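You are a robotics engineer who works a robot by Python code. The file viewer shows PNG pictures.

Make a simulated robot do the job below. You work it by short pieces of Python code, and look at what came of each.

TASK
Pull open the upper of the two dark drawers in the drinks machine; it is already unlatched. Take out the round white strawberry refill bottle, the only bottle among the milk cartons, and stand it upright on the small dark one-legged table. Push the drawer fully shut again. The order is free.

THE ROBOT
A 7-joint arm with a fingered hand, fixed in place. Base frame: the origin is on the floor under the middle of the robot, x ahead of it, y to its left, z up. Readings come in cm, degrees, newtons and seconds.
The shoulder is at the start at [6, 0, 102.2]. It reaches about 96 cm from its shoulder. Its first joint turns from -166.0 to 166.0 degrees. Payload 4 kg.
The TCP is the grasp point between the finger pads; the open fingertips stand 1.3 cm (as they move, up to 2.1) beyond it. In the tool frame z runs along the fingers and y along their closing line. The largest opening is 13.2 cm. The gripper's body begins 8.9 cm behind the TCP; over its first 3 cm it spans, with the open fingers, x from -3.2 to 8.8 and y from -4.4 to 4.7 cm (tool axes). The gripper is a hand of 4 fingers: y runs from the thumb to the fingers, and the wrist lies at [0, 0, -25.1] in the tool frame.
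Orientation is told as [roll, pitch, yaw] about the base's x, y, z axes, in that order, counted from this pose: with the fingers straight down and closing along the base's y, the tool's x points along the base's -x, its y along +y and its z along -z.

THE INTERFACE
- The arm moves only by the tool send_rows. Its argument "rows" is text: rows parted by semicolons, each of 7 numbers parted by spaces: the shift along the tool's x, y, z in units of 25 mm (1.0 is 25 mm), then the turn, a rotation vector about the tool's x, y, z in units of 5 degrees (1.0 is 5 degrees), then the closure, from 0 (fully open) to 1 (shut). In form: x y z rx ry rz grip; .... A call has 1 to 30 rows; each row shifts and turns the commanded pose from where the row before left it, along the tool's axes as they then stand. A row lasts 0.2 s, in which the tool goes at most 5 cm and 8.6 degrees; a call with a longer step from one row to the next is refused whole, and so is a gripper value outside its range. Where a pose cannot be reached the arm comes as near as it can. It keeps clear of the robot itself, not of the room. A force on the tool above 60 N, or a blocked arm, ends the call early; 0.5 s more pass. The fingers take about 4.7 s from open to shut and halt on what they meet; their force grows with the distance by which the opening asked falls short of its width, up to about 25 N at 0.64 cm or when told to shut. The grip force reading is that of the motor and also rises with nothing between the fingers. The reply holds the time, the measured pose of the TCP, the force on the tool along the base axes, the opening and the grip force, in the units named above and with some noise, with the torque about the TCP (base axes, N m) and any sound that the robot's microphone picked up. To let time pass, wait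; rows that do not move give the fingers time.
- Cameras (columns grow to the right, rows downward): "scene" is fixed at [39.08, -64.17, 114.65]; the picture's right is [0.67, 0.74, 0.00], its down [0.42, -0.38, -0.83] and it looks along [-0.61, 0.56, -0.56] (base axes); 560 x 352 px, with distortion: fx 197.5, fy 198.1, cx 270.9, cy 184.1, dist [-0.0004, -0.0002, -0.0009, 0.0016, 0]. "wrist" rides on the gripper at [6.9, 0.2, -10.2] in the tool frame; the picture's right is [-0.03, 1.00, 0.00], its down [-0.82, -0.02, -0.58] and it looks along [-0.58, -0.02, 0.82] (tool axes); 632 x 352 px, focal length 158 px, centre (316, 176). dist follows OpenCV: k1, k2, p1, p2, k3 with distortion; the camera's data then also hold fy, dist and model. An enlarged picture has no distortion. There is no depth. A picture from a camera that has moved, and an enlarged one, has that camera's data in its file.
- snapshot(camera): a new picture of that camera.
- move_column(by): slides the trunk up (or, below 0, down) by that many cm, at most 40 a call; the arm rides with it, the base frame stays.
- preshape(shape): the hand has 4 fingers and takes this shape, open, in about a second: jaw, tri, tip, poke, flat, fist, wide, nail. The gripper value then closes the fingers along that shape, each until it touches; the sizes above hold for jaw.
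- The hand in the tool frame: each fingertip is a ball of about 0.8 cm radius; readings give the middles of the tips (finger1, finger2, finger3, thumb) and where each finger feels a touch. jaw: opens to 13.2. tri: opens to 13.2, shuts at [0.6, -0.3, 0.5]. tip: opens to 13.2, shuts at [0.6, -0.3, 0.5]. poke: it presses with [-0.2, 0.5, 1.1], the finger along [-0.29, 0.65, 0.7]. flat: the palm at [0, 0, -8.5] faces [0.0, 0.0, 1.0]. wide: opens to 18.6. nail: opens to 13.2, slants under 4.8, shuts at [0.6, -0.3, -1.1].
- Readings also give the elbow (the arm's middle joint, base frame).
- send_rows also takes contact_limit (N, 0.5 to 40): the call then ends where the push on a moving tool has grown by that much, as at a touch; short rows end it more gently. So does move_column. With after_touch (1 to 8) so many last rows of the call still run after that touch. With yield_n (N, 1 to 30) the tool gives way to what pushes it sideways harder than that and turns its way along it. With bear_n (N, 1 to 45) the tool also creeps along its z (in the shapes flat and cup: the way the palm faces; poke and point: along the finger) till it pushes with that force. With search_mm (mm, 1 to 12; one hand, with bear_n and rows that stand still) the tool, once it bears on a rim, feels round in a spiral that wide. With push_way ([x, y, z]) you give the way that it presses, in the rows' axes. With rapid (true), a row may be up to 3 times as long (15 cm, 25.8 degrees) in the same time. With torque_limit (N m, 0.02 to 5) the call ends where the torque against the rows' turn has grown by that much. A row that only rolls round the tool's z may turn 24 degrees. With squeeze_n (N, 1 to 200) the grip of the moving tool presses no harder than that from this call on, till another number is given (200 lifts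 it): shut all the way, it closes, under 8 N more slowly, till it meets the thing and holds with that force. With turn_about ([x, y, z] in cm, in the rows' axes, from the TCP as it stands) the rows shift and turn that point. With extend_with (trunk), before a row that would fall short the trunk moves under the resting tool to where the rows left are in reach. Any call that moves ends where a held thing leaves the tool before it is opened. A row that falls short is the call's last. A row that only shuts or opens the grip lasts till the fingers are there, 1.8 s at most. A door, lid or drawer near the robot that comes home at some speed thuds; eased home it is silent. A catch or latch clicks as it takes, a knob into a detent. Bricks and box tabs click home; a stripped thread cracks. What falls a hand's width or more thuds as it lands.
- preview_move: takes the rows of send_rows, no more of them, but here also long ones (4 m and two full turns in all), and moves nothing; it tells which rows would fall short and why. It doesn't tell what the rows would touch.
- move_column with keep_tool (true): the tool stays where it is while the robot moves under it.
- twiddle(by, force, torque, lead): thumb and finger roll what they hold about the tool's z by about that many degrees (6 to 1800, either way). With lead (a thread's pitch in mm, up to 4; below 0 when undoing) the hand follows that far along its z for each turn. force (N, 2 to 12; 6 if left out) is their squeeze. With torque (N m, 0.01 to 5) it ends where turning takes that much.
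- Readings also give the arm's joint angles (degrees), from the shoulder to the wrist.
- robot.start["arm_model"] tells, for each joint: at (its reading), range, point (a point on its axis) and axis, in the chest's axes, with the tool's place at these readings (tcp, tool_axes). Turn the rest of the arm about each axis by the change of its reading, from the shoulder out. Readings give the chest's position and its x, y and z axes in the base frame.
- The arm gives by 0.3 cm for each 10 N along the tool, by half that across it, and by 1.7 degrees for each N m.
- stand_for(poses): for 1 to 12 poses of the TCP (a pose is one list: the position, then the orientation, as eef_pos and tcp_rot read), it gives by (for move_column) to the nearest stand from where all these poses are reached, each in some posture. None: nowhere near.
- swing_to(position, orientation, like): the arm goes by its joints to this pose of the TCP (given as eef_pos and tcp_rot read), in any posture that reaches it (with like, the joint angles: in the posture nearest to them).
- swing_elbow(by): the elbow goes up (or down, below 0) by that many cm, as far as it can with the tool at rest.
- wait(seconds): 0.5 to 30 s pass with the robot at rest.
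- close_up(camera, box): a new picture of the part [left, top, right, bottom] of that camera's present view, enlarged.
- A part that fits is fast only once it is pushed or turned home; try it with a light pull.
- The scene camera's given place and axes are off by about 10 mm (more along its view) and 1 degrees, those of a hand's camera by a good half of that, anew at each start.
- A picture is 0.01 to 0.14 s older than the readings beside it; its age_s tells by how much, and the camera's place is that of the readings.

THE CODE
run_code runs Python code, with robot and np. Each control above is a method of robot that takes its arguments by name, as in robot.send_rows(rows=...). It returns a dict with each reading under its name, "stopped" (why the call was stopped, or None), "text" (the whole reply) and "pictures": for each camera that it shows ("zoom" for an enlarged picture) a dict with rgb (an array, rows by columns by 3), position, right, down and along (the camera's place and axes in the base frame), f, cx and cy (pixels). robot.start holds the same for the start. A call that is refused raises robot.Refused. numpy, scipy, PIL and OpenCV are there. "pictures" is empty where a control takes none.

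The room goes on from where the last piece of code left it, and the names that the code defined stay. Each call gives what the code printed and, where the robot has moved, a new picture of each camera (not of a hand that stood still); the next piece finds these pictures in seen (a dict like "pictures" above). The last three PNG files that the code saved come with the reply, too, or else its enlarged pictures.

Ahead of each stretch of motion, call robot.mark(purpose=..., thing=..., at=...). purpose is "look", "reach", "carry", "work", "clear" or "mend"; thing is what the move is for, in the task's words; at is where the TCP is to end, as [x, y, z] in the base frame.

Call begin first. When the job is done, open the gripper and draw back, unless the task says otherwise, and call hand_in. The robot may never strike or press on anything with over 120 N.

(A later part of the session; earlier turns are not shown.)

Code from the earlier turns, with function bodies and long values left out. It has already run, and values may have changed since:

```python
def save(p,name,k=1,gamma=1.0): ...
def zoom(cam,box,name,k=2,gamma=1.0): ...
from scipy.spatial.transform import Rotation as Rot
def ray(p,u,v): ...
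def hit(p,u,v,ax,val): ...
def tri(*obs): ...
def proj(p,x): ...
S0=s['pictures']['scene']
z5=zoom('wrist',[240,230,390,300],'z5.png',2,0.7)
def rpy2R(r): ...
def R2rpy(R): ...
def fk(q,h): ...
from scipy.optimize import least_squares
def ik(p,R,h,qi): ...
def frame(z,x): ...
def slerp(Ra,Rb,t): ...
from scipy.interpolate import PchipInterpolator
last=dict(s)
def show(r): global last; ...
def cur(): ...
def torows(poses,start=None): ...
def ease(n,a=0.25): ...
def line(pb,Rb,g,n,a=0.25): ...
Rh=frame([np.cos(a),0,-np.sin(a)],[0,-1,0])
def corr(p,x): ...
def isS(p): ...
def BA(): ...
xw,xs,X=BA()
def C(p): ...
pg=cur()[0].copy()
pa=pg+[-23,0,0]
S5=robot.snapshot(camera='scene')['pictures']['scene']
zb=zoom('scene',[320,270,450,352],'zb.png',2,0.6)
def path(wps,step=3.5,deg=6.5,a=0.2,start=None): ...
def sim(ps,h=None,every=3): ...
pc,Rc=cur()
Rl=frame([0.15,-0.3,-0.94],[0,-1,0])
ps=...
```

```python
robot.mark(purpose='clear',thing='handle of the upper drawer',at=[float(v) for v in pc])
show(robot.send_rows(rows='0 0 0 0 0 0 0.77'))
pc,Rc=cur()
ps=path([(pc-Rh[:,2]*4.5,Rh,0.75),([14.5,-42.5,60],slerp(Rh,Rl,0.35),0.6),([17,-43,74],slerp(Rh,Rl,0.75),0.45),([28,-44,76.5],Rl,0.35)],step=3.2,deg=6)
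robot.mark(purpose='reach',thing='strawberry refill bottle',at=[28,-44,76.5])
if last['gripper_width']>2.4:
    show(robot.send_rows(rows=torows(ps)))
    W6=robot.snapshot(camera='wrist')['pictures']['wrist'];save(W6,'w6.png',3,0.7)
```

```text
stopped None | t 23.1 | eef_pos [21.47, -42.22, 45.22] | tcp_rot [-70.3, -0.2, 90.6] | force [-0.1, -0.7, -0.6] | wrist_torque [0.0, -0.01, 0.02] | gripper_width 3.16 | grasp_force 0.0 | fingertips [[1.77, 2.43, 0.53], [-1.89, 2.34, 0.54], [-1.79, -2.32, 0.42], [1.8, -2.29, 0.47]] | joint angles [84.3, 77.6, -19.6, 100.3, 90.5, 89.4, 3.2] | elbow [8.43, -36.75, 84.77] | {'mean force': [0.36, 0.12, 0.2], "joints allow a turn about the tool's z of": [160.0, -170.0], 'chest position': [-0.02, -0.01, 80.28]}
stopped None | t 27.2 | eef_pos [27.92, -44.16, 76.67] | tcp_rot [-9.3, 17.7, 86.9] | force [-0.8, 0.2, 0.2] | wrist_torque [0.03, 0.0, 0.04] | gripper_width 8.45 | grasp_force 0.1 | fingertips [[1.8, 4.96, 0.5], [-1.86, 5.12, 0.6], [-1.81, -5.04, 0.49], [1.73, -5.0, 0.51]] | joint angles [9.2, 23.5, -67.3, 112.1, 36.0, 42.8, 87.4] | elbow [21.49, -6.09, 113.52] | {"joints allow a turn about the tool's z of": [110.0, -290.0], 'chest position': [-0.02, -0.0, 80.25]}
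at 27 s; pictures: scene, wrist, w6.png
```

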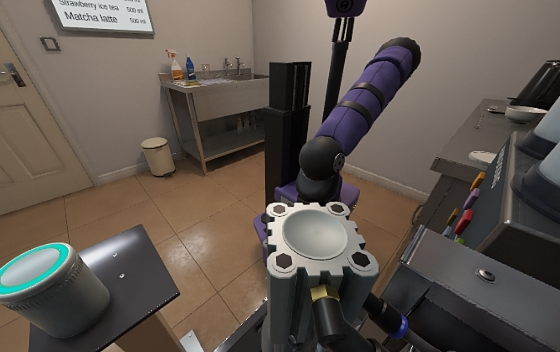

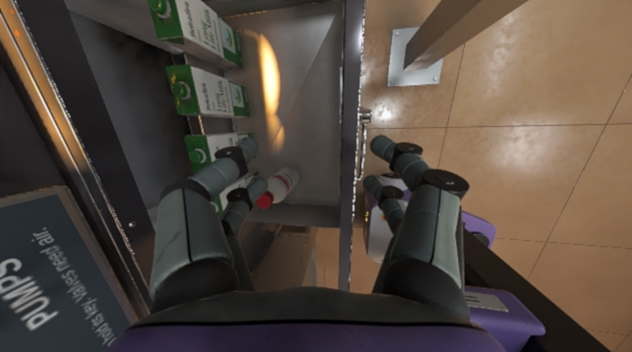

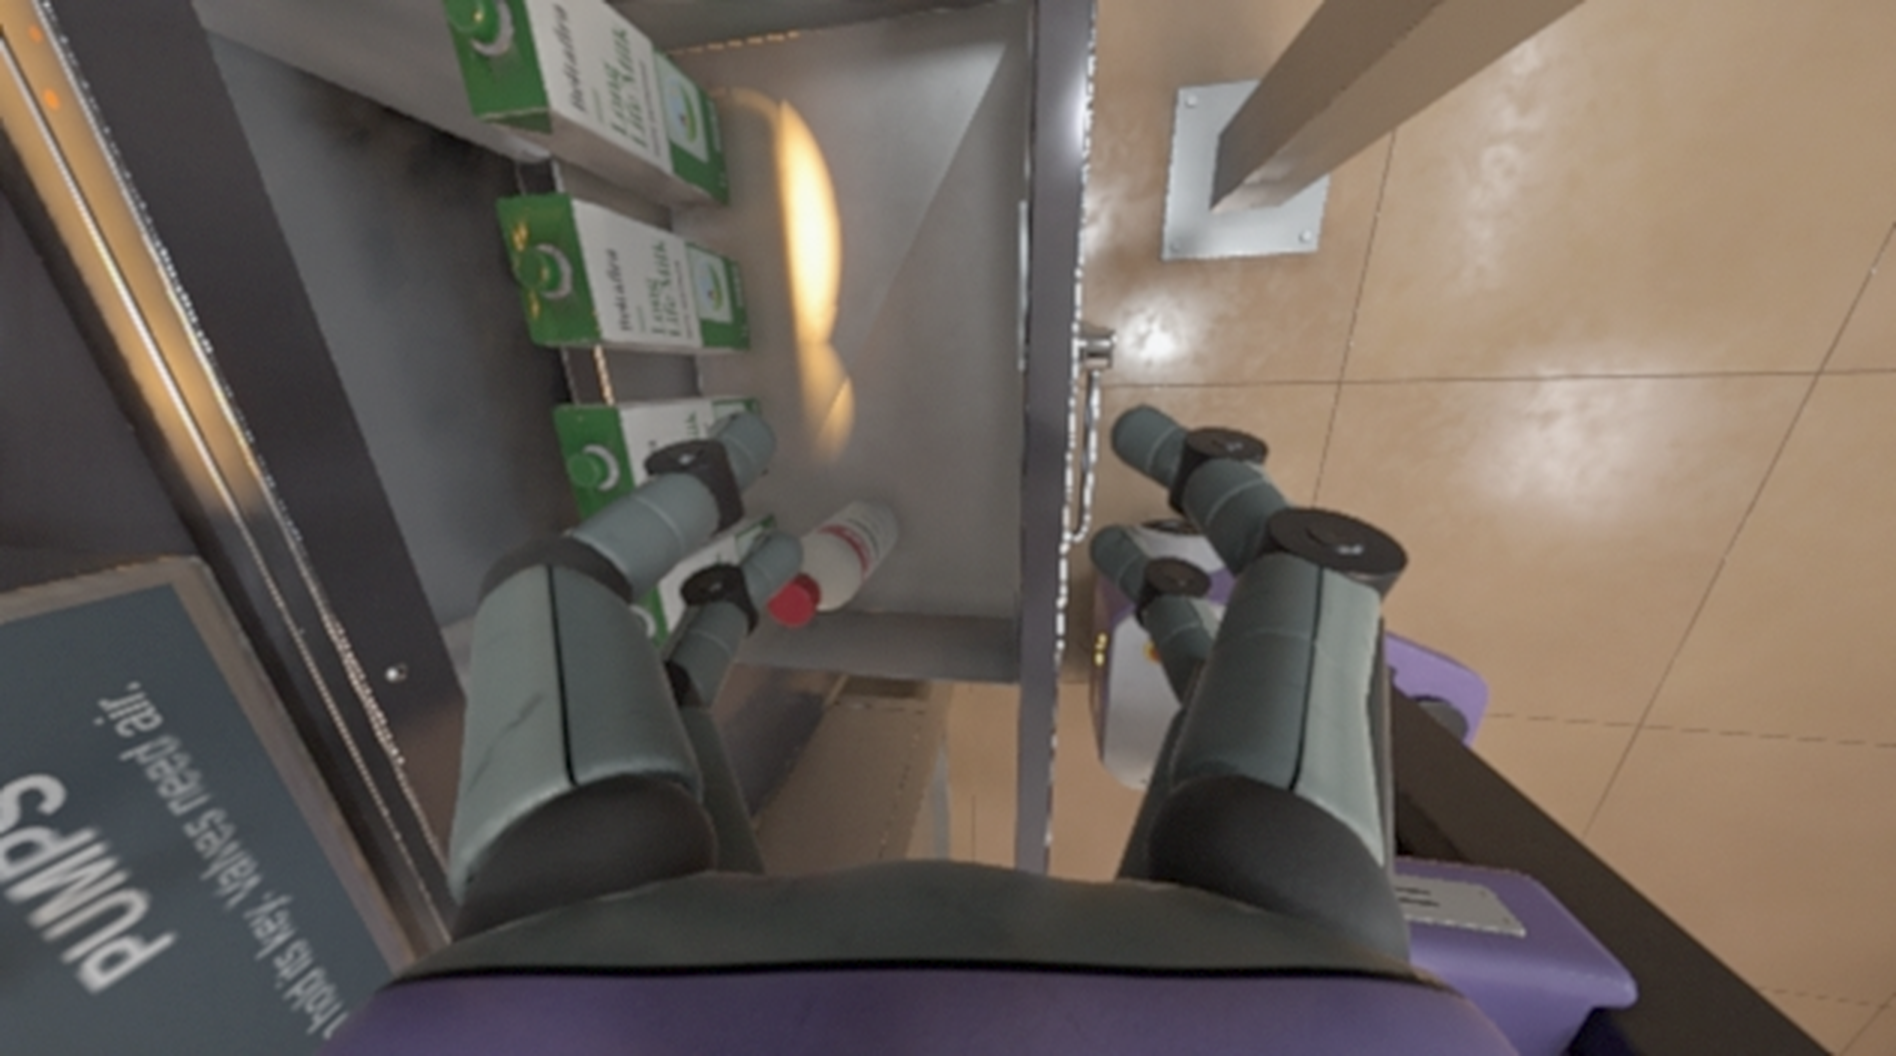

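```python
zd=zoom('wrist',[230,155,350,235],'zd.png',2,0.7)
ze=zoom('wrist',[0,170,180,352],'ze.png',2,0.7)
c6=C(W6)
print('front top',hit(c6,1090/3,100/3,2,69.8),hit(c6,1034/3,100/3,2,69.8),hit(c6,1052/3,800/3,2,69.8),hit(c6,1017/3,800/3,2,69.8))
for Z in (38,39,40): print(Z,'floor corners',hit(c6,1015/3,616/3,2,Z),hit(c6,860/3,612/3,2,Z),hit(c6,800/3,35/3,2,Z),'carton base',hit(c6,741/3,265/3,2,Z),hit(c6,751/3,349/3,2,Z),hit(c6,775/3,516/3,2,Z),'bottle base',hit(c6,868/3,530/3,2,Z))
print('panel corner',tri((C(z5),708/2,366/2),(c6,197/3,557/3)))
print('screwR',proj(c6,X['screwR'])*3)
print('S of PUMPS',tri((C(z5),815/2,458/2),(c6,25/3,800/3)))
print('scene white thing',[hit(C(zb),340/2,495/2,2,Z) for Z in (39,45,50,55)])
```

```text
zd.png (352, 632, 3) {'position': array([ 25.92, -47.48,  88.21]), 'right': array([-0.99,  0.03, -0.16]), 'down': array([-0.02,  0.95,  0.3 ]), 'along': array([ 0.16,  0.3 , -0.94]), 'f': 695.4, 'cx': 430.4, 'cy': 92.4, 'age_s': 0.105}
ze.png (352, 632, 3) {'position': array([ 25.92, -47.48,  88.21]), 'right': array([-0.99,  0.03, -0.16]), 'down': array([-0.02,  0.95,  0.3 ]), 'along': array([ 0.16,  0.3 , -0.94]), 'f': 305.7, 'cx': 611.2, 'cy': 11.6, 'age_s': 0.105}
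front top [ 24.22 -55.62  69.8 ] [ 25.95 -55.78  69.8 ] [ 24.11 -27.44  69.8 ] [ 25.81 -27.17  69.8 ]
38 floor corners [ 26.75 -20.4   38.  ] [ 45.91 -19.65  38.  ] [ 46.85 -76.48  38.  ] carton base [ 55.54 -58.79  38.  ] [ 55.73 -50.7   38.  ] [ 55.62 -31.88  38.  ] bottle base [ 44.05 -30.48  38.  ]
39 floor corners [ 26.73 -20.93  39.  ] [ 45.51 -20.2   39.  ] [ 46.44 -75.91  39.  ] carton base [ 54.95 -58.57  39.  ] [ 55.13 -50.64  39.  ] [ 55.02 -32.18  39.  ] bottle base [ 43.69 -30.82  39.  ]
40 floor corners [ 26.72 -21.47  40.  ] [ 45.12 -20.76  40.  ] [ 46.02 -75.34  40.  ] carton base [ 54.36 -58.35  40.  ] [ 54.54 -50.57  40.  ] [ 54.43 -32.49  40.  ] bottle base [ 43.33 -31.16  40.  ]
panel corner (array([ 44.74, -43.89,  81.33]), [0.08, 0.08])
screwR [395.1  671.11]
S of PUMPS (array([ 45.07, -39.98,  84.46]), [0.1, 0.1])
scene white thing [array([ 38.76, -23.56,  39.  ]), array([ 38.8 , -26.74,  45.  ]), array([ 38.82, -29.4 ,  50.  ]), array([ 38.85, -32.06,  55.  ])]
at 27 s; pictures: zd.png, ze.png
```

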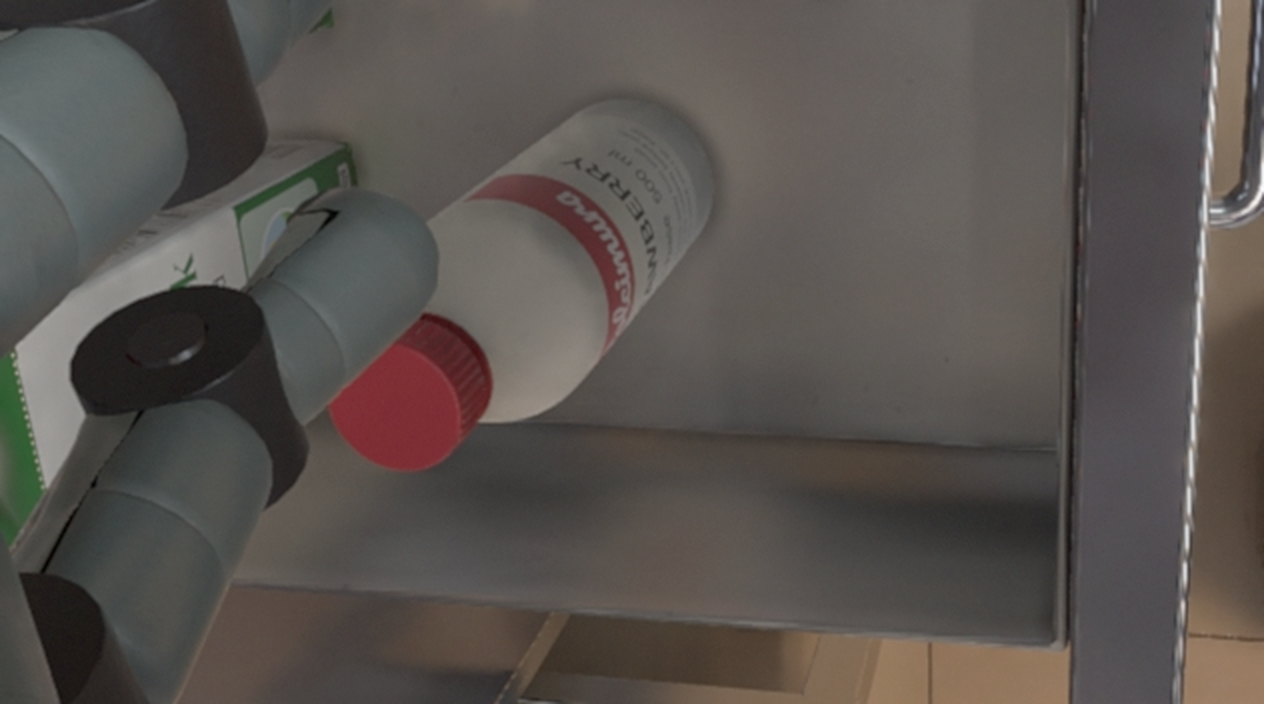

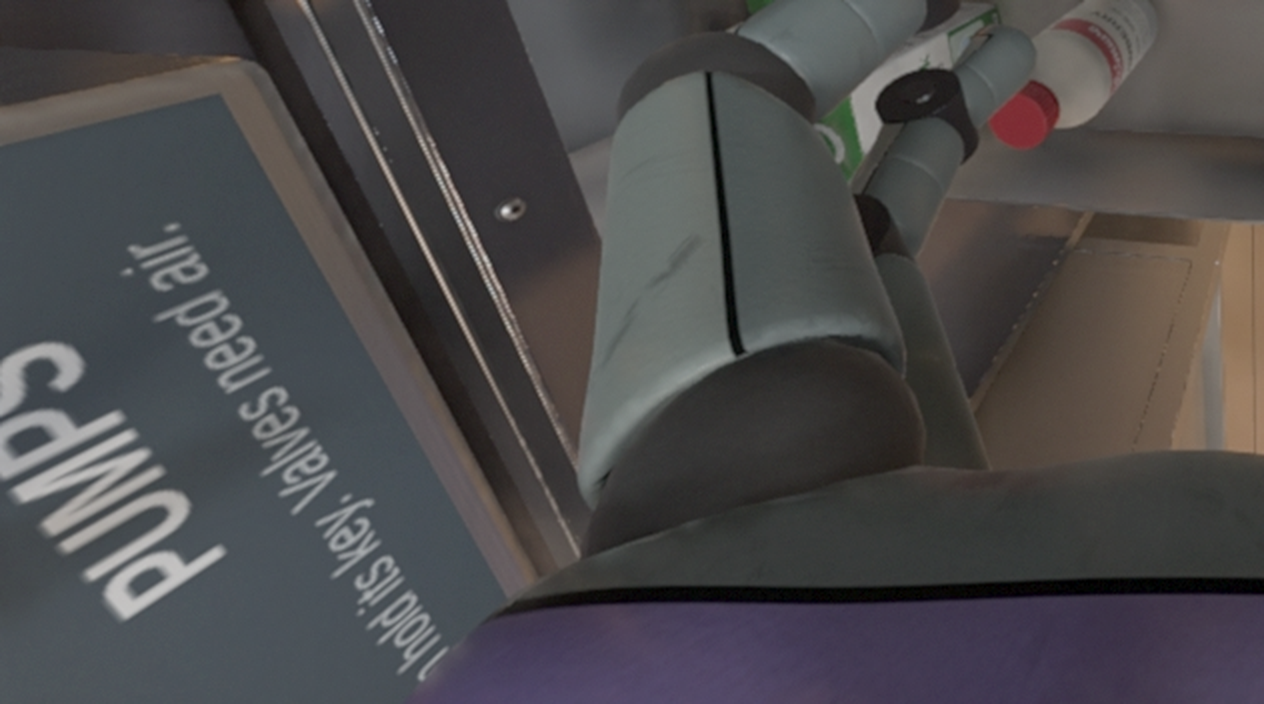

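```python
from PIL import ImageDraw
cd=C(zd)
def axdist(p,u,v,c):
    o,d=ray(p,u,v);n=np.array([-d[1],d[0]]);n/=np.linalg.norm(n)
    t=((np.array(c)-o[:2])@d[:2])/(d[:2]@d[:2])
    return (np.array(c)-o[:2])@n,o[2]+t*d[2]
for Z in (38,39,40):
    pts=np.array([hit(cd,u/2,v/2,2,Z+.3)[:2] for u,v in [(585,109),(620,99),(660,107),(695,137),(712,180),(705,222)]])
    o=least_squares(lambda x:np.r_[np.linalg.norm(pts-x[:2],axis=1)-x[2],[abs(axdist(cd,u/2,v/2,x[:2])[0])-x[2] for u,v in [(560,127),(480,187),(680,258),(612,345)]]],[43,-31,3])
    print(Z,o.x,'cap top',axdist(cd,396/2,407/2,o.x[:2]))
    zt=axdist(cd,396/2,407/2,o.x[:2])[1]
    print('   cap dia',np.linalg.norm(hit(cd,330/2,407/2,2,zt)-hit(cd,461/2,407/2,2,zt)),'band',axdist(cd,468/2,198/2,o.x[:2]),axdist(cd,600/2,361/2,o.x[:2]),'shoulder',axdist(cd,560/2,403/2,o.x[:2]))
print('side wall top',hit(cd,1055/2,645/2,1,-20.5),hit(cd,300/2,587/2,1,-20.5))
print('carton top',hit(c6,572/3,196/3,0,55),hit(c6,600/3,345/3,0,55))
print('panel far top corner',hit(C(S0),1548/3,396/3,0,44.8),'keys',[hit(C(S0),u/3,v/3,0,43.5) for u,v in [(1432,545),(1415,598),(1392,665)]])
```

```text
38 [ 43.72 -30.93   3.38] cap top (np.float64(-0.02743548017552791), np.float64(57.8116700086092))
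   cap dia 3.757622950607353 band (np.float64(3.2691172736213603), np.float64(48.54565206190858)) (np.float64(-3.4669669546300295), np.float64(49.947369639635596)) shoulder (np.float64(-3.3208094835855166), np.float64(53.08174465176694))
39 [ 43.37 -31.26   3.31] cap top (np.float64(-0.02688909427991611), np.float64(58.42308874162994))
   cap dia 3.6827886608183773 band (np.float64(3.204011733471655), np.float64(49.34160657214067)) (np.float64(-3.3979211747010565), np.float64(50.715408486248165)) shoulder (np.float64(-3.2546744774858536), np.float64(53.78736139506681))
40 [ 43.01 -31.59   3.25] cap top (np.float64(-0.026342708204718443), np.float64(59.03450747329195))
   cap dia 3.60795437119571 band (np.float64(3.138906193645779), np.float64(50.137561080644275)) (np.float64(-3.328875394746519), np.float64(51.48344733111334)) shoulder (np.float64(-3.1885394713540056), np.float64(54.49297813676293))
side wall top [ 26.42 -20.5   51.27] [ 51.78 -20.5   51.56]
carton top [ 55.   -58.92  57.62] [ 55.   -50.01  58.09]
panel far top corner [44.8  12.41 98.36] keys [array([43.5 ,  1.17, 88.15]), array([ 43.5 , -11.86,  89.57]), array([ 43.5 , -22.72,  90.49])]
at 27 s; pictures: none, as the robot has not moved
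```

```python
def grasp_frame(th,ph):
    th,ph=np.radians([th,ph]);a=np.array([np.sin(ph),-np.cos(ph),0]);return frame(a*np.sin(th)+[0,0,-np.cos(th)],a)
Rg=grasp_frame(45,28);print(R2rpy(Rg))
bc=np.array([43.4,-31.2,49.8]);pgr=bc-0.5*Rg[:,2]
pc,Rc=cur()
preg=np.array([41.0,-27.5,61.5])
ps=path([([35,-36,74.5],slerp(Rc,Rg,0.55),0.25),(preg,Rg,0.2)],step=2.5,deg=4.5)
ps2=path([(pgr,Rg,0.2)],start=(preg,Rg))
print(len(ps));sim(ps+ps2,every=1)
for p,R,g in ps: print([(p+R@np.array(t)).round(1) for t in [(-1.8,6.2,.5),(-1.8,7,-4),(1.8,-7,-4),(7.5,0,-11)]])
print(robot.preview_move(rows=torows(ps+ps2))['text'])
```

```text
[  0.  45. 118.]
15
0 [ 28.2 -43.9  76.7] 0.25 [  8.  23. -67. 113.  36.  42.  87.] 0.0 elbow [ 21.  -6. 114.] wrist [ 24. -36. 100.]
1 [ 29.  -43.   76.6] 0.25 [  4.  22. -69. 115.  35.  38.  87.] 0.0 elbow [ 21.  -5. 114.] wrist [ 25. -34. 100.]
2 [ 30.3 -41.5  76.4] 0.25 [ -2.  20. -70. 119.  33.  33.  88.] 0.0 elbow [ 20.  -3. 115.] wrist [ 26. -32.  99.]
3 [ 31.9 -39.8  76. ] 0.25 [ -9.  18. -73. 123.  32.  27.  89.] 0.0 elbow [ 19.  -2. 115.] wrist [ 27. -29.  98.]
4 [ 33.2 -38.2  75.4] 0.25 [-15.  17. -74. 126.  31.  21.  89.] 0.0 elbow [ 18.  -0. 115.] wrist [ 28. -27.  97.]
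5 [ 34.5 -36.7  74.8] 0.25 [-20.  17. -75. 130.  30.  16.  90.] 0.0 elbow [ 18.   1. 115.] wrist [ 29. -24.  96.]
6 [ 35.6 -35.2  74.1] 0.25 [-23.  17. -75. 132.  31.  11.  90.] 0.0 elbow [ 18.   1. 115.] wrist [ 30. -22.  95.]
7 [ 36.6 -33.9  73. ] 0.24 [-24.  17. -72. 135.  31.   5.  90.] 0.0 elbow [ 19.   2. 115.] wrist [ 30. -20.  93.]
8 [ 37.6 -32.6  71.5] 0.23 [-22.  18. -66. 137.  32.  -1.  91.] 0.0 elbow [ 19.   2. 115.] wrist [ 31. -18.  91.]
9 [ 38.5 -31.3  69.7] 0.22 [-18.  19. -57. 140.  31.  -7.  93.] 0.0 elbow [ 20.   1. 115.] wrist [ 31. -17.  89.]
10 [ 39.4 -30.1  67.6] 0.22 [-13.  21. -49. 141.  28. -13.  97.] 0.0 elbow [ 22.   1. 114.] wrist [ 32. -15.  86.]
11 [ 40.1 -29.   65.3] 0.21 [-10.  25. -43. 143.  26. -19. 102.] 0.0 elbow [ 24.   1. 113.] wrist [ 32. -14.  84.]
12 [ 40.6 -28.2  63.2] 0.2 [ -9.  29. -39. 144.  25. -24. 106.] 0.0 elbow [ 27.   1. 111.] wrist [ 32. -13.  81.]
13 [ 40.9 -27.7  61.9] 0.2 [ -8.  32. -36. 144.  25. -27. 108.] 0.0 elbow [ 28.   1. 110.] wrist [ 33. -12.  80.]
14 [ 41.  -27.5  61.5] 0.2 [ -8.  33. -36. 144.  25. -28. 108.] 0.0 elbow [ 29.   1. 110.] wrist [ 33. -12.  79.]
15 [ 41.3 -27.9  60.1] 0.2 [ -5.  35. -33. 143.  24. -30. 111.] 0.0 elbow [ 30.   0. 109.] wrist [ 33. -12.  78.]
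16 [ 41.8 -28.8  57.2] 0.2 [ -1.  41. -30. 141.  21. -33. 114.] 0.0 elbow [ 33.  -1. 106.] wrist [ 33. -13.  75.]
17 [ 42.4 -29.6  54.4] 0.2 [  2.  46. -27. 138.  20. -36. 116.] 0.0 elbow [ 35.  -3. 103.] wrist [ 34. -14.  72.]
18 [ 43.  -30.5  51.6] 0.2 [  4.  51. -25. 135.  20. -38. 118.] 0.0 elbow [ 37.  -4. 101.] wrist [ 35. -15.  69.]
19 [ 43.2 -30.9  50.2] 0.2 [  5.  54. -25. 133.  19. -39. 119.] 0.0 elbow [38. -4. 99.] wrist [ 35. -15.  68.]
[array([ 22.2, -42.4,  74.7]), array([ 20.8, -40.9,  78.8]), array([ 34.4, -44.2,  82.1]), array([ 26.3, -47.5,  89.3])]
[array([ 23. , -41.7,  74.6]), array([ 21.5, -40.2,  78.7]), array([ 35.3, -43. ,  82. ]), array([ 27.2, -46.2,  89.4])]
[array([ 24.3, -40.6,  74.4]), array([ 22.7, -39. ,  78.3]), array([ 36.6, -41. ,  81.8]), array([ 28.7, -44.2,  89.3])]
[array([ 25.7, -39.3,  73.9]), array([ 24.1, -37.5,  77.8]), array([ 38.1, -38.6,  81.3]), array([ 30.4, -41.8,  89.1])]
[array([ 27.1, -38.1,  73.4]), array([ 25.4, -36.2,  77.2]), array([ 39.4, -36.4,  80.6]), array([ 31.9, -39.5,  88.6])]
[array([ 28.3, -37. ,  72.8]), array([ 26.6, -35. ,  76.5]), array([ 40.6, -34.4,  79.9]), array([ 33.3, -37.4,  88. ])]
[array([ 29.5, -35.9,  72.1]), array([ 27.6, -33.8,  75.7]), array([ 41.6, -32.6,  79. ]), array([ 34.4, -35.5,  87.3])]
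[array([ 30.5, -34.8,  71. ]), array([ 28.6, -32.6,  74.6]), array([ 42.6, -30.8,  77.8]), array([ 35.5, -33.7,  86.2])]
[array([ 31.5, -33.8,  69.6]), array([ 29.6, -31.5,  73.1]), array([ 43.5, -29.1,  76.2]), array([ 36.5, -31.9,  84.8])]
[array([ 32.5, -32.8,  67.9]), array([ 30.5, -30.5,  71.3]), array([ 44.3, -27.5,  74.2]), array([ 37.4, -30.2,  82.9])]
[array([ 33.4, -31.8,  65.9]), array([ 31.3, -29.5,  69.2]), array([ 45., -26.,  72.]), array([ 38.2, -28.7,  80.8])]
[array([ 34.1, -30.9,  63.6]), array([ 32. , -28.5,  66.9]), array([ 45.7, -24.7,  69.6]), array([ 39. , -27.2,  78.5])]
[array([ 34.7, -30.2,  61.6]), array([ 32.5, -27.7,  64.8]), array([ 46.1, -23.6,  67.4]), array([ 39.5, -26.1,  76.4])]
[array([ 35. , -29.7,  60.3]), array([ 32.8, -27.3,  63.5]), array([ 46.4, -23. ,  66.1]), array([ 39.8, -25.5,  75. ])]
[array([ 35.1, -29.6,  59.9]), array([ 32.9, -27.2,  63.1]), array([ 46.5, -22.8,  65.6]), array([ 39.8, -25.3,  74.6])]
every row is in reach
fingertips at the last pose, as now bent (base frame): [[39.6, -34.5, 51.1], [38.4, -32.3, 48.5], [47.3, -27.5, 48.6], [48.5, -29.8, 51.1]]
at 27 s; pictures: scene, wrist
```

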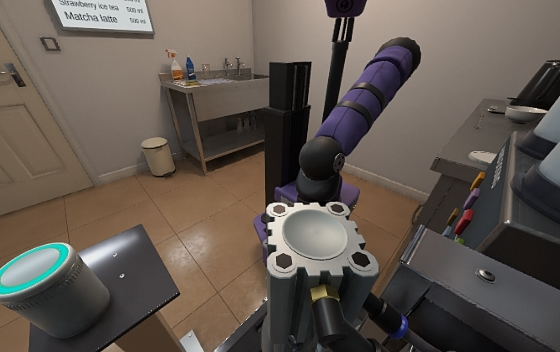

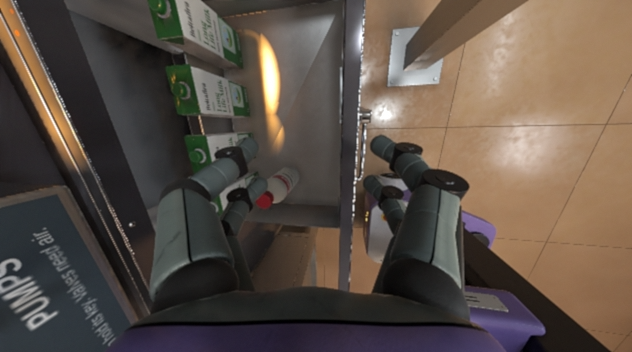

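```python
BOX={'panel':([44.8,-44,80.8],[70,13,103]),'keys':([42.5,-41,85],[46,10,98]),'bracket':([38.5,-60,85],[70,-46,108]),'nozzle':([30,-64,85],[41,-52,110]),
'front':([24,-79.2,36],[26,-18.2,70]),'side':([26,-20.7,37],[60,-20,51.6]),'cartons':([54.5,-76,38],[62,-22,61]),'body':([58,-100,0],[99,5,77]),'table':([-16.7,-86.5,70],[11.2,-63.3,73]),'speaker':([-3.5,-84,73],[6.5,-74,88])}
def clear(ps,h=None,q=None,held=None,verbose=True):
    q=np.array(last['joint angles']) if q is None else q;h=h or last['chest position'][2];best={}
    for i,(p,R,g) in enumerate(ps):
        q,e=ik(p,R,h,q);J=fk(q,h)[2];w=7.4-6.6*g if held is None else 4.0
        S=[('upper',J[1]+(J[3]-J[1])*t,5.2) for t in (.6,.8,1)]+[('fore',J[4]+(J[5]-J[4])*t,4.8) for t in (-.3,0,.25,.5,.75,1)]
        S+=[('hand',p+R@[0,0,z],4.5) for z in(-11,-15,-19)]+[('cam',p+R@[7.3,0,z],2) for z in (-11,-14)]
        S+=[('finger',p+R@[sx*1.8,sy*y,z],r) for sx in(1,-1) for sy in (1,-1) for y,z,r in ((w,.5,.8),(max(w+.3,4+w*.45),-4,1.4))]
        if held is not None: S+=[('bottle',p+R@held+[0,0,z]+3.3*np.array([np.cos(a),np.sin(a),0]),0) for z in (0,6,13) for a in np.arange(8)*np.pi/4]
        for n,c,r in S:
            for b,(lo,hi) in BOX.items():
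                d=np.linalg.norm(np.maximum(0,np.maximum(np.array(lo)-c,c-np.array(hi))))-r
                if d<best.get(b,(99,))[0]: best[b]=(round(float(d),1),n,i)
        if verbose and (i%3==0 or i==len(ps)-1): print(i,p.round(1),q.round(),round(e,2),J[3].round())
    print({k:v for k,v in best.items() if v[0]<9});return q
Rg=grasp_frame(40,28);pgr=bc-0.5*Rg[:,2]
mid=np.array([39.5,-33.5,69.5])
ps=path([([34.5,-38.5,74.5],slerp(Rc,Rg,0.55),0.25),(mid,Rg,0.2)],step=2.5,deg=4.5)
ps2=path([(pgr+[0,0,12],Rg,0.2)],start=(mid,Rg),step=2.5)
clear(ps+ps2)
```

```text
0 [ 28.3 -43.9  76.7] [  8.  23. -67. 113.  36.  41.  87.] 0.0 [ 21.  -6. 114.]
3 [ 32.5 -40.4  75.5] [ -5.  19. -69. 122.  33.  27.  86.] 0.0 [ 20.  -2. 115.]
6 [ 36.8 -36.3  72.8] [-11.  17. -62. 131.  33.   8.  83.] 0.0 [ 19.  -1. 115.]
9 [ 39.5 -33.5  69.5] [ -4.  18. -45. 136.  31.  -7.  84.] 0.0 [ 20.  -2. 115.]
12 [ 41.8 -31.9  64.9] [  3.  25. -33. 136.  30. -14.  91.] 0.0 [ 24.  -3. 112.]
14 [ 43.2 -30.9  62.2] [  4.  30. -29. 135.  30. -17.  95.] 0.0 [ 27.  -3. 111.]
{'panel': (2.3, 'cam', 13), 'keys': (2.2, 'cam', 10), 'bracket': (4.1, 'finger', 1), 'nozzle': (3.9, 'cam', 0), 'front': (2.8, 'finger', 3), 'cartons': (4.6, 'finger', 14), 'body': (7.8, 'finger', 14)}
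at 27 s; pictures: none, as the robot has not moved
```

```python
mid=np.array([39.0,-32.5,66.5])
ps=path([([34.3,-38.5,74.3],slerp(Rc,Rg,0.5),0.25),(mid,Rg,0.18)],step=2.5,deg=4.5)
clear(ps,verbose=False)
robot.mark(purpose='reach',thing='strawberry refill bottle',at=[float(v) for v in pgr])
show(robot.send_rows(rows=torows(ps)))
W7=robot.snapshot(camera='wrist')['pictures']['wrist'];save(W7,'w7.png',3,0.7)
zf=zoom('wrist',[190,110,430,290],'zf.png',2,0.7)
```

```text
{'panel': (3.1, 'finger', 5), 'keys': (3.8, 'cam', 9), 'bracket': (4.1, 'finger', 1), 'nozzle': (3.9, 'cam', 0), 'front': (2.6, 'finger', 4)}
stopped None | t 29.8 | eef_pos [39.12, -32.23, 66.39] | tcp_rot [0.0, 39.7, 117.9] | force [0.0, 0.1, -0.1] | wrist_torque [0.02, 0.0, 0.01] | gripper_width 10.83 | grasp_force 0.1 | fingertips [[1.73, 6.21, 0.63], [-1.82, 6.08, 0.57], [-1.75, -6.17, 0.62], [1.83, -6.2, 0.55]] | joint angles [5.7, 19.7, -33.0, 138.8, 32.4, -13.4, 84.4] | elbow [21.21, -3.54, 113.82] | {"joints allow a turn about the tool's z of": [120.0, -360.0], 'chest position': [-0.02, 0.01, 80.25]}
zf.png (352, 632, 3) {'position': array([ 38.39, -31.27,  78.74]), 'right': array([-0.89, -0.45, -0.02]), 'down': array([-0.45,  0.89, -0.08]), 'along': array([ 0.05, -0.06, -1.  ]), 'f': 309.1, 'cx': 327.7, 'cy': 129.1, 'age_s': 0.086}
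at 30 s; pictures: scene, wrist, w7.png, zf.png
```

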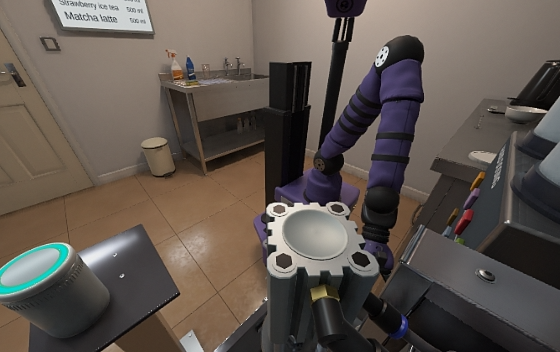

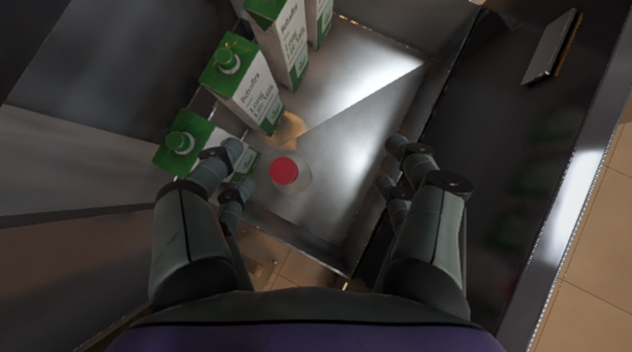

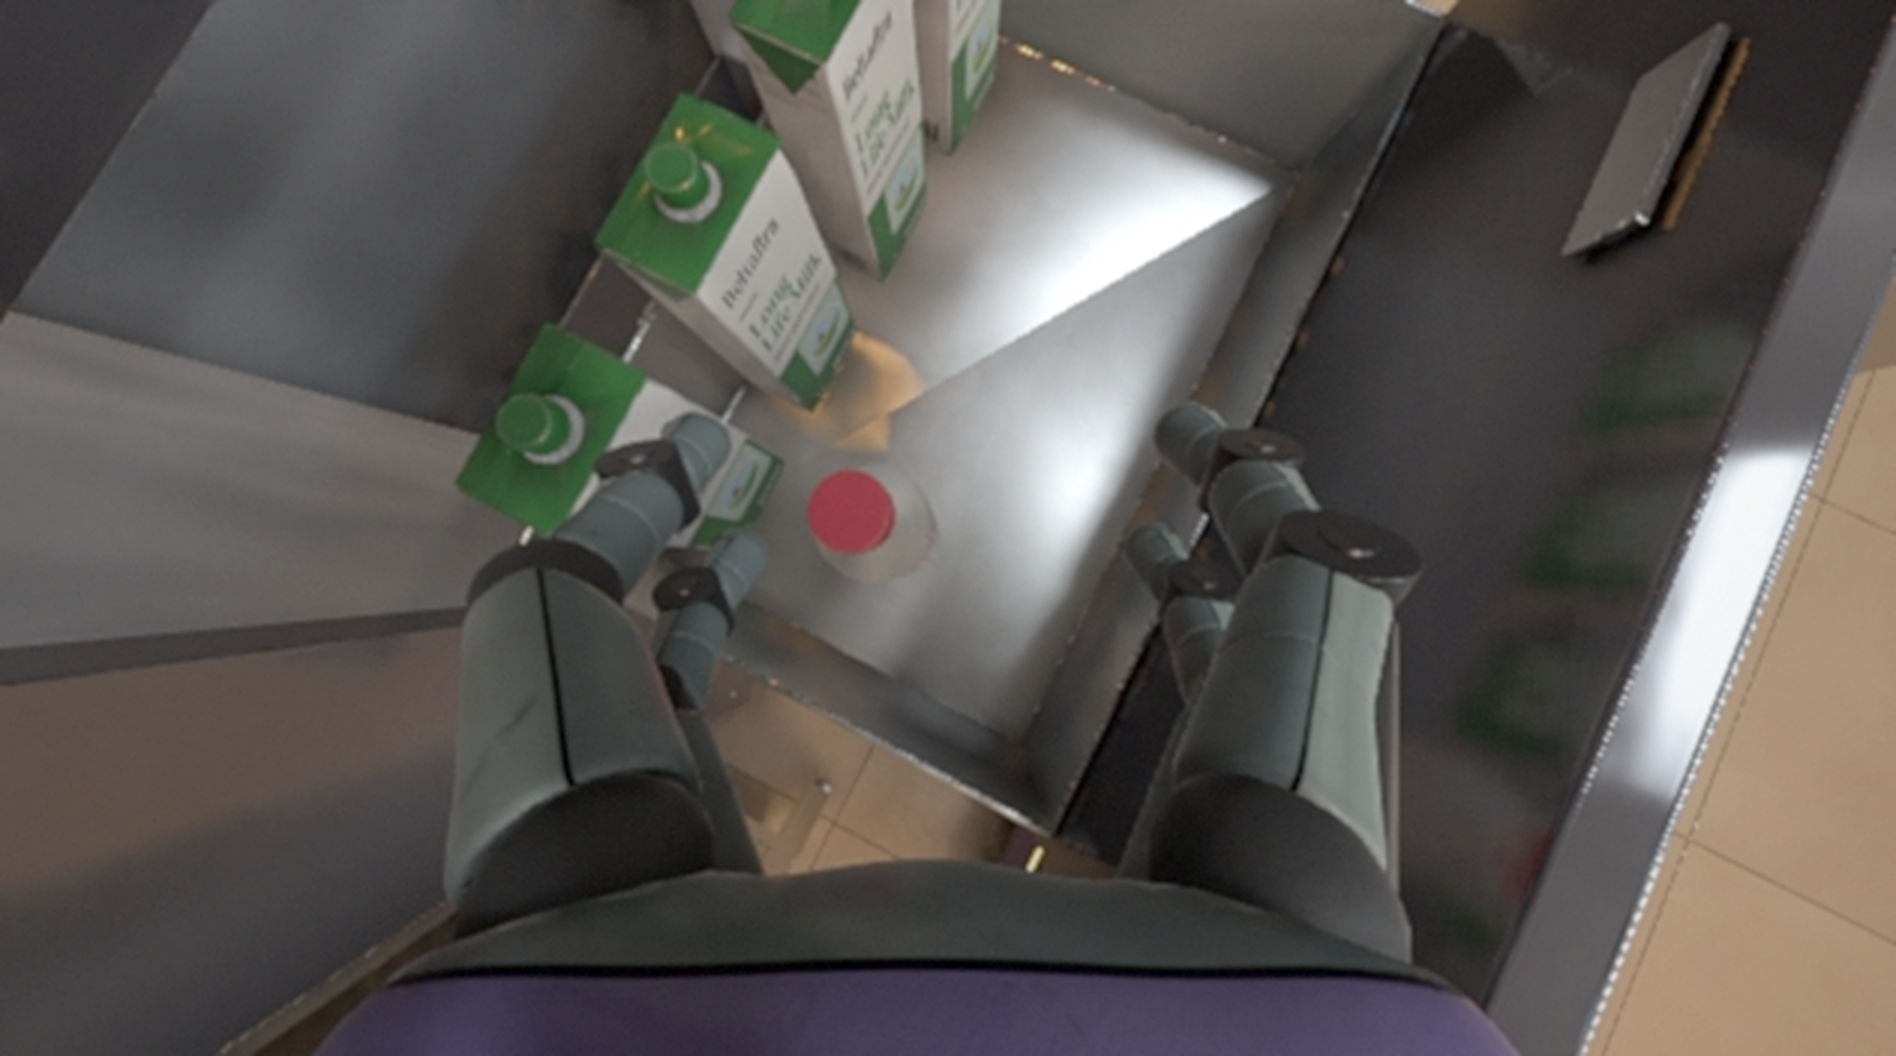

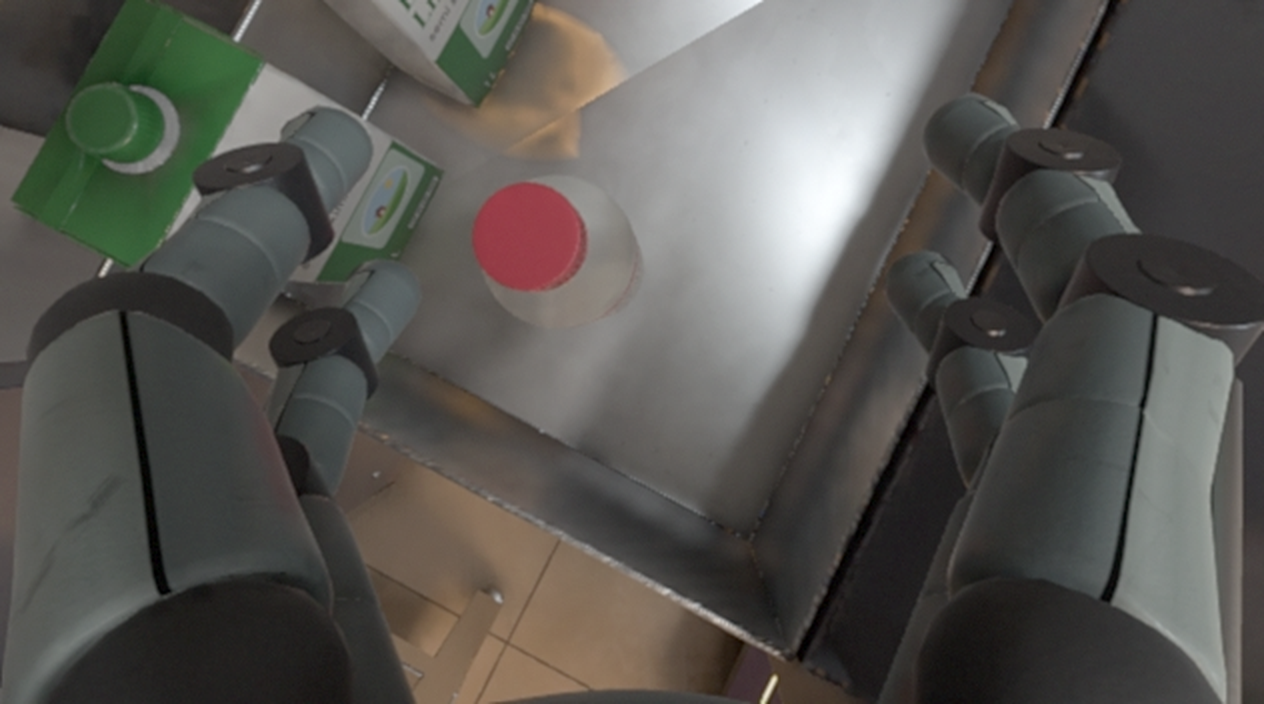

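```python
cf=C(zf);c7=C(W7)
cap=tri((cd,396/2,407/2),(cf,527/2,237/2));print('cap',cap)
print('floor corner',tri((cd,1057/2,448/2),(cf,752/2,537/2)))
print('wall corner',tri((cd,1058/2,646/2),(cf,792/2,657/2)))
print('carton base',tri((cd,351/2,145/2),(cf,443/2,171/2)),tri((c6,751/3,349/3),(c7,882/3,280/3)))
print('body',hit(cf,561/2,251/2,2,53))
print('tongue',[hit(c7,u/3,v/3,0,26.8) for u,v in [(1645,222),(1725,25),(1565,253)]])
print('carton near top',hit(cf,263/2,63/2,2,58),hit(cf,135/2,268/2,2,58))
ps2=path([(pgr+[0,0,9],Rg,0.18),(pgr,Rg,0.18)],step=2.5);clear(ps2)
```

```text
cap (array([ 43.54, -31.  ,  58.01]), [0.05, 0.05])
floor corner (array([ 26.7 , -20.58,  38.9 ]), [0.08, 0.08])
wall corner (array([ 26.29, -20.01,  50.76]), [0.09, 0.09])
carton base (array([ 55.64, -32.08,  38.05]), [0.01, 0.01]) (array([ 55.86, -50.72,  37.78]), [0.01, 0.01])
body [ 43.17 -31.05  53.  ]
tongue [array([ 26.8 , -46.69,  67.42]), array([ 26.8 , -52.89,  67.24]), array([ 26.8 , -47.05,  65.75])]
carton near top [ 54.71 -32.13  58.  ] [ 55.08 -23.79  58.  ]
0 [ 39.6 -32.1  65.9] [  7.  21. -31. 139.  32. -14.  86.] 0.0 [ 22.  -4. 114.]
3 [ 43.2 -30.9  60. ] [ 10.  32. -22. 135.  31. -22.  94.] 0.0 [ 28.  -5. 110.]
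6 [ 43.2 -30.9  53. ] [ 16.  44. -15. 133.  26. -31. 102.] 0.0 [ 33.  -9. 104.]
8 [ 43.2 -30.9  50.2] [ 17.  49. -13. 132.  25. -35. 104.] 0.0 [ 35. -10. 102.]
{'panel': (2.3, 'fore', 8), 'keys': (0.0, 'fore', 8), 'front': (4.4, 'finger', 0), 'side': (2.2, 'finger', 8), 'cartons': (4.2, 'finger', 8), 'body': (7.7, 'finger', 8)}
at 30 s; pictures: none, as the robot has not moved
```

```python
bc=np.array([43.48,-31.0,49.8]);pgr=bc-0.55*Rg[:,2]
ps2=path([(pgr+[0,0,12],Rg,0.2)],step=1.8)
q=clear(ps2);clear([(pgr,Rg,0.2)],h=68.25,q=q)
robot.mark(purpose='reach',thing='strawberry refill bottle',at=[float(v) for v in pgr])
show(robot.send_rows(rows=torows(ps2)))
W8=robot.snapshot(camera='wrist')['pictures']['wrist']
im=W8['rgb'].astype(float);m=(im[...,0]>1.8*im[...,1])&(im[...,0]>60)
from scipy import ndimage as ni
lab,n=ni.label(m);k=np.argmax(np.bincount(lab.ravel())[1:])+1;v,u=ni.center_of_mass(lab==k)
cc=hit(C(W8),u+.5,v+.5,2,58.0);pc,Rc=cur();print('cap',cc,'tips',pc+.55*Rc[:,2])
if np.linalg.norm((cc-pc-.55*Rc[:,2])[:2])<0.7:
    show(robot.move_column(by=-12))
W9=robot.snapshot(camera='wrist')['pictures']['wrist'];save(W9,'w9.png',3,0.7)
```

```text
0 [ 39.6 -32.   65.9] [  7.  21. -31. 139.  32. -14.  86.] 0.0 [ 22.  -4. 114.]
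3 [ 42.8 -30.9  62.7] [  6.  28. -27. 136.  34. -17.  90.] 0.0 [ 26.  -4. 111.]
4 [ 43.3 -30.7  62.2] [  6.  29. -26. 135.  34. -18.  90.] 0.0 [ 27.  -4. 111.]
{'panel': (2.4, 'cam', 4), 'keys': (2.8, 'fore', 4), 'front': (4.4, 'finger', 0), 'cartons': (4.6, 'finger', 4), 'body': (7.7, 'finger', 4)}
0 [ 43.3 -30.7  50.2] [  6.  29. -26. 135.  34. -18.  90.] 0.0 [27. -4. 99.]
{'panel': (6.3, 'fore', 0), 'keys': (4.9, 'fore', 0), 'front': (5.1, 'fore', 0), 'side': (2.0, 'finger', 0), 'cartons': (4.2, 'finger', 0), 'body': (7.7, 'finger', 0)}
stopped None | t 31.3 | eef_pos [43.27, -30.83, 62.29] | tcp_rot [-0.2, 40.2, 117.9] | force [-0.5, -0.5, -0.1] | wrist_torque [-0.02, -0.02, -0.02] | gripper_width 10.68 | grasp_force 0.0 | fingertips [[1.81, 5.94, 0.57], [-1.79, 6.14, 0.44], [-1.87, -5.97, 0.59], [1.84, -6.01, 0.56]] | joint angles [6.1, 28.8, -26.4, 135.0, 34.6, -17.9, 90.0] | elbow [26.42, -3.9, 110.69] | {"joints allow a turn about the tool's z of": [170.0, -360.0], 'chest position': [-0.02, -0.0, 80.25]}
cap [ 43.63 -31.03  58.  ] tips [ 43.44 -31.14  61.87]
stopped None | t 33.3 | eef_pos [43.22, -30.74, 50.37] | tcp_rot [-0.2, 40.2, 117.9] | force [-0.5, -0.5, 1.0] | wrist_torque [0.01, 0.01, -0.03] | gripper_width 10.68 | grasp_force 0.1 | fingertips [[1.81, 5.94, 0.57], [-1.79, 6.14, 0.44], [-1.87, -5.97, 0.59], [1.84, -6.01, 0.56]] | joint angles [6.4, 28.7, -25.9, 135.0, 35.2, -18.0, 89.3] | elbow [26.26, -3.68, 98.89] | {'chest position': [0.04, -0.01, 68.25]}
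at 33 s; pictures: scene, wrist, w9.png
```

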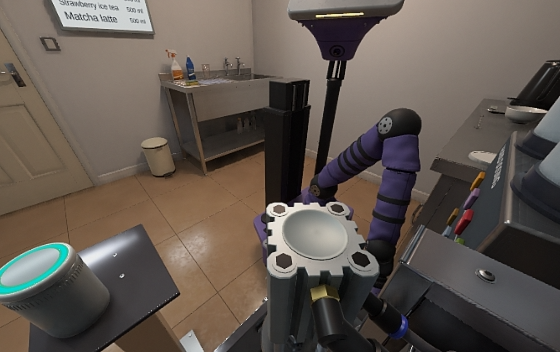

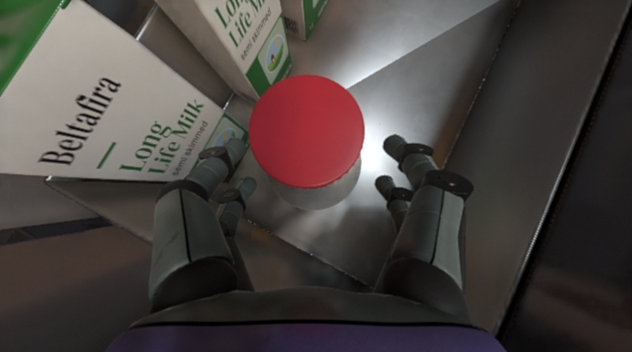

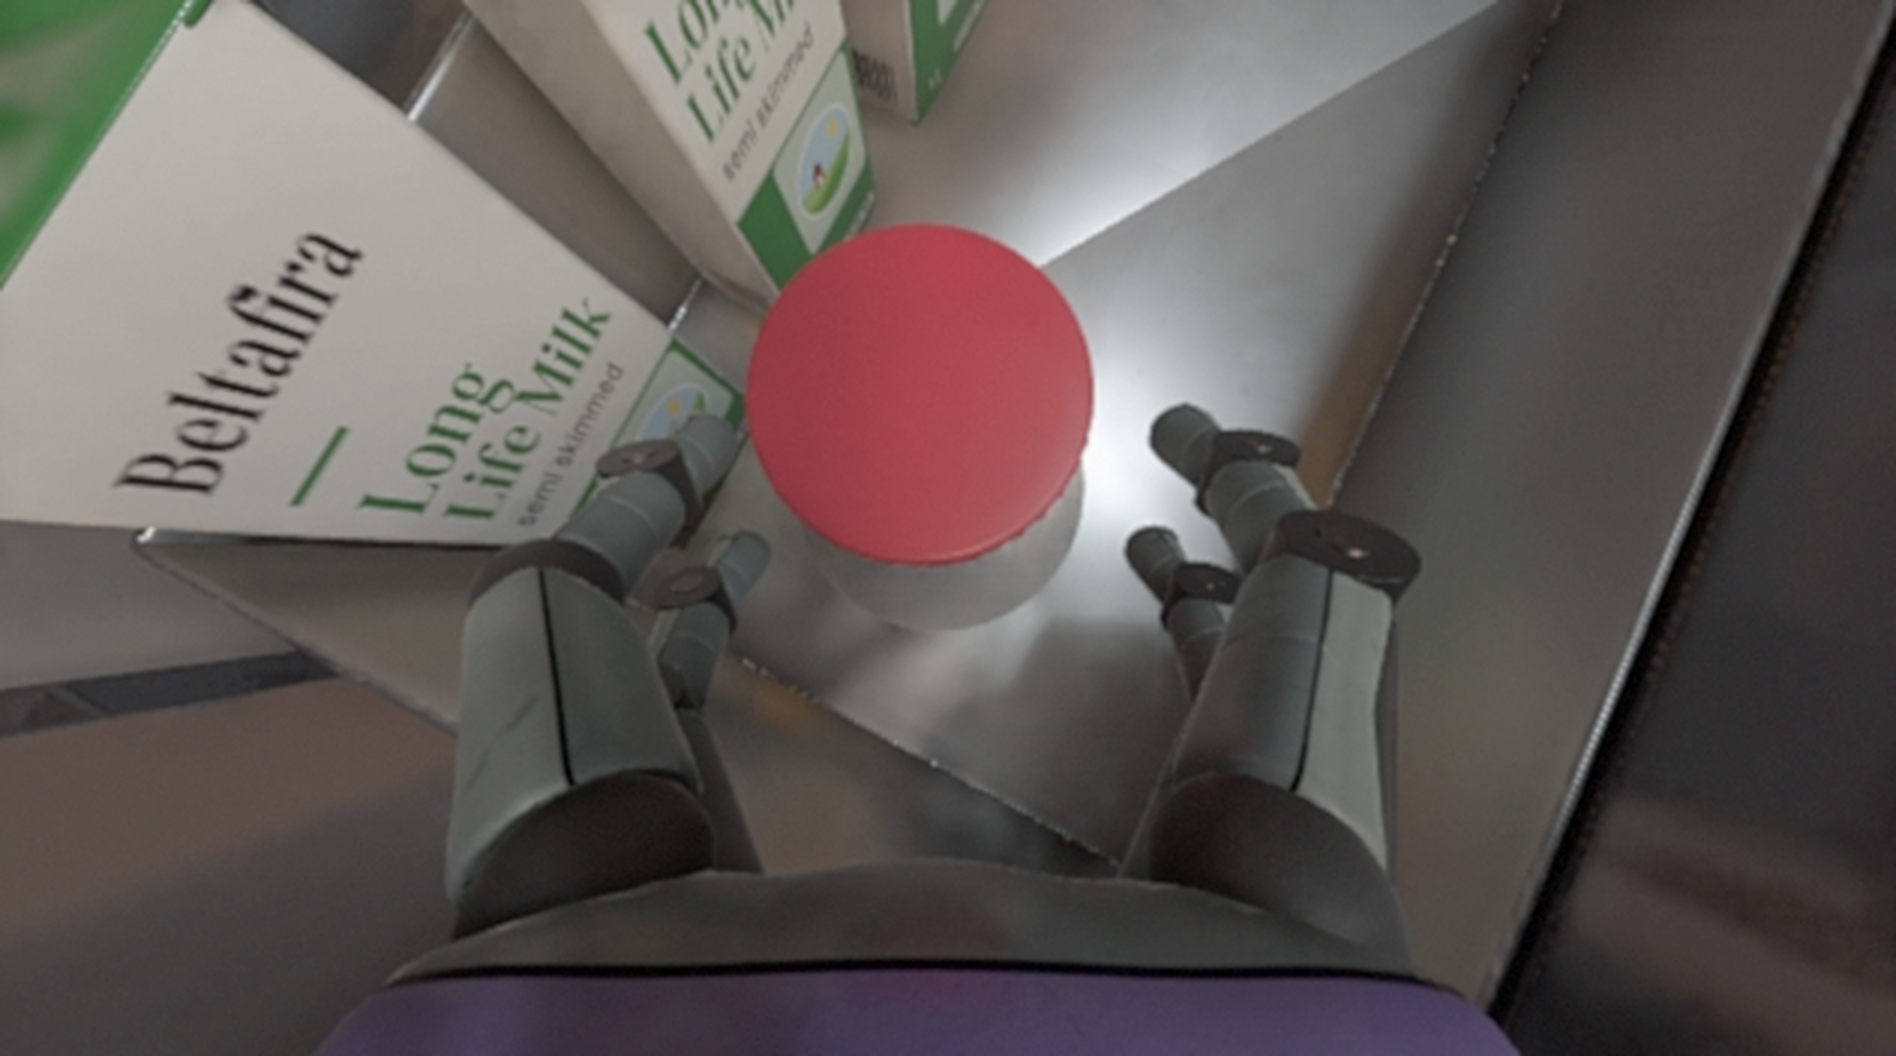

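```python
print(hit(C(W9),921/3,394/3,2,58),hit(C(W9),943/3,489/3,2,52))
show(robot.send_rows(rows='0 0 0 0 0 0 1; 0 0 0 0 0 0 1; 0 0 0 0 0 0 1'))
print(last['text'])
```

```text
[ 43.56 -30.96  58.  ] [ 43.47 -30.93  52.  ]
stopped None | t 36.9 | eef_pos [43.21, -30.74, 50.34] | tcp_rot [-0.2, 40.0, 117.7] | force [0.3, 0.1, -2.4] | wrist_torque [0.04, 0.04, -0.01] | gripper_width 5.5 | grasp_force 25.0 | fingertips [[1.84, 3.42, 0.45], [-1.74, 3.35, 0.45], [-1.89, -3.54, 0.53], [1.85, -3.68, 0.56]] | joint angles [6.4, 28.7, -26.0, 134.9, 35.3, -17.6, 89.2] | elbow [26.26, -3.68, 98.89] | {'mean force': [-0.27, 0.18, -0.12], 'touch': [[1.75, 3.02, 0.49], [-1.54, 3.16, 0.57], [-1.7, -2.95, 0.58], [1.83, -3.25, 0.44]], "joints allow a turn about the tool's z of": [170.0, -360.0], 'chest position': [0.05, -0.02, 68.24]}
t: 36.9
eef_pos: [43.21, -30.74, 50.34]
tcp_rot: [-0.2, 40.0, 117.7]
force: [0.3, 0.1, -2.4]
mean force: [-0.27, 0.18, -0.12]
wrist_torque: [0.04, 0.04, -0.01]
gripper_width: 5.5
grasp_force: 25.0
shape: jaw
fingertips: [[1.84, 3.42, 0.45], [-1.74, 3.35, 0.45], [-1.89, -3.54, 0.53], [1.85, -3.68, 0.56]]
touch: [[1.75, 3.02, 0.49], [-1.54, 3.16, 0.57], [-1.7, -2.95, 0.58], [1.83, -3.25, 0.44]]
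joint angles: [6.4, 28.7, -26.0, 134.9, 35.3, -17.6, 89.2]
elbow: [26.26, -3.68, 98.89]
joints allow a turn about the tool's z of: [170.0, -360.0]
trunk travel left (down, up): [-12.7, 46.3]
chest position: [0.05, -0.02, 68.24]
chest axes: [[1.0, -0.0001, -0.0004], [0.0001, 1.0, 0.0001], [0.0004, -0.0001, 1.0]]
at 37 s; pictures: scene, wrist
```

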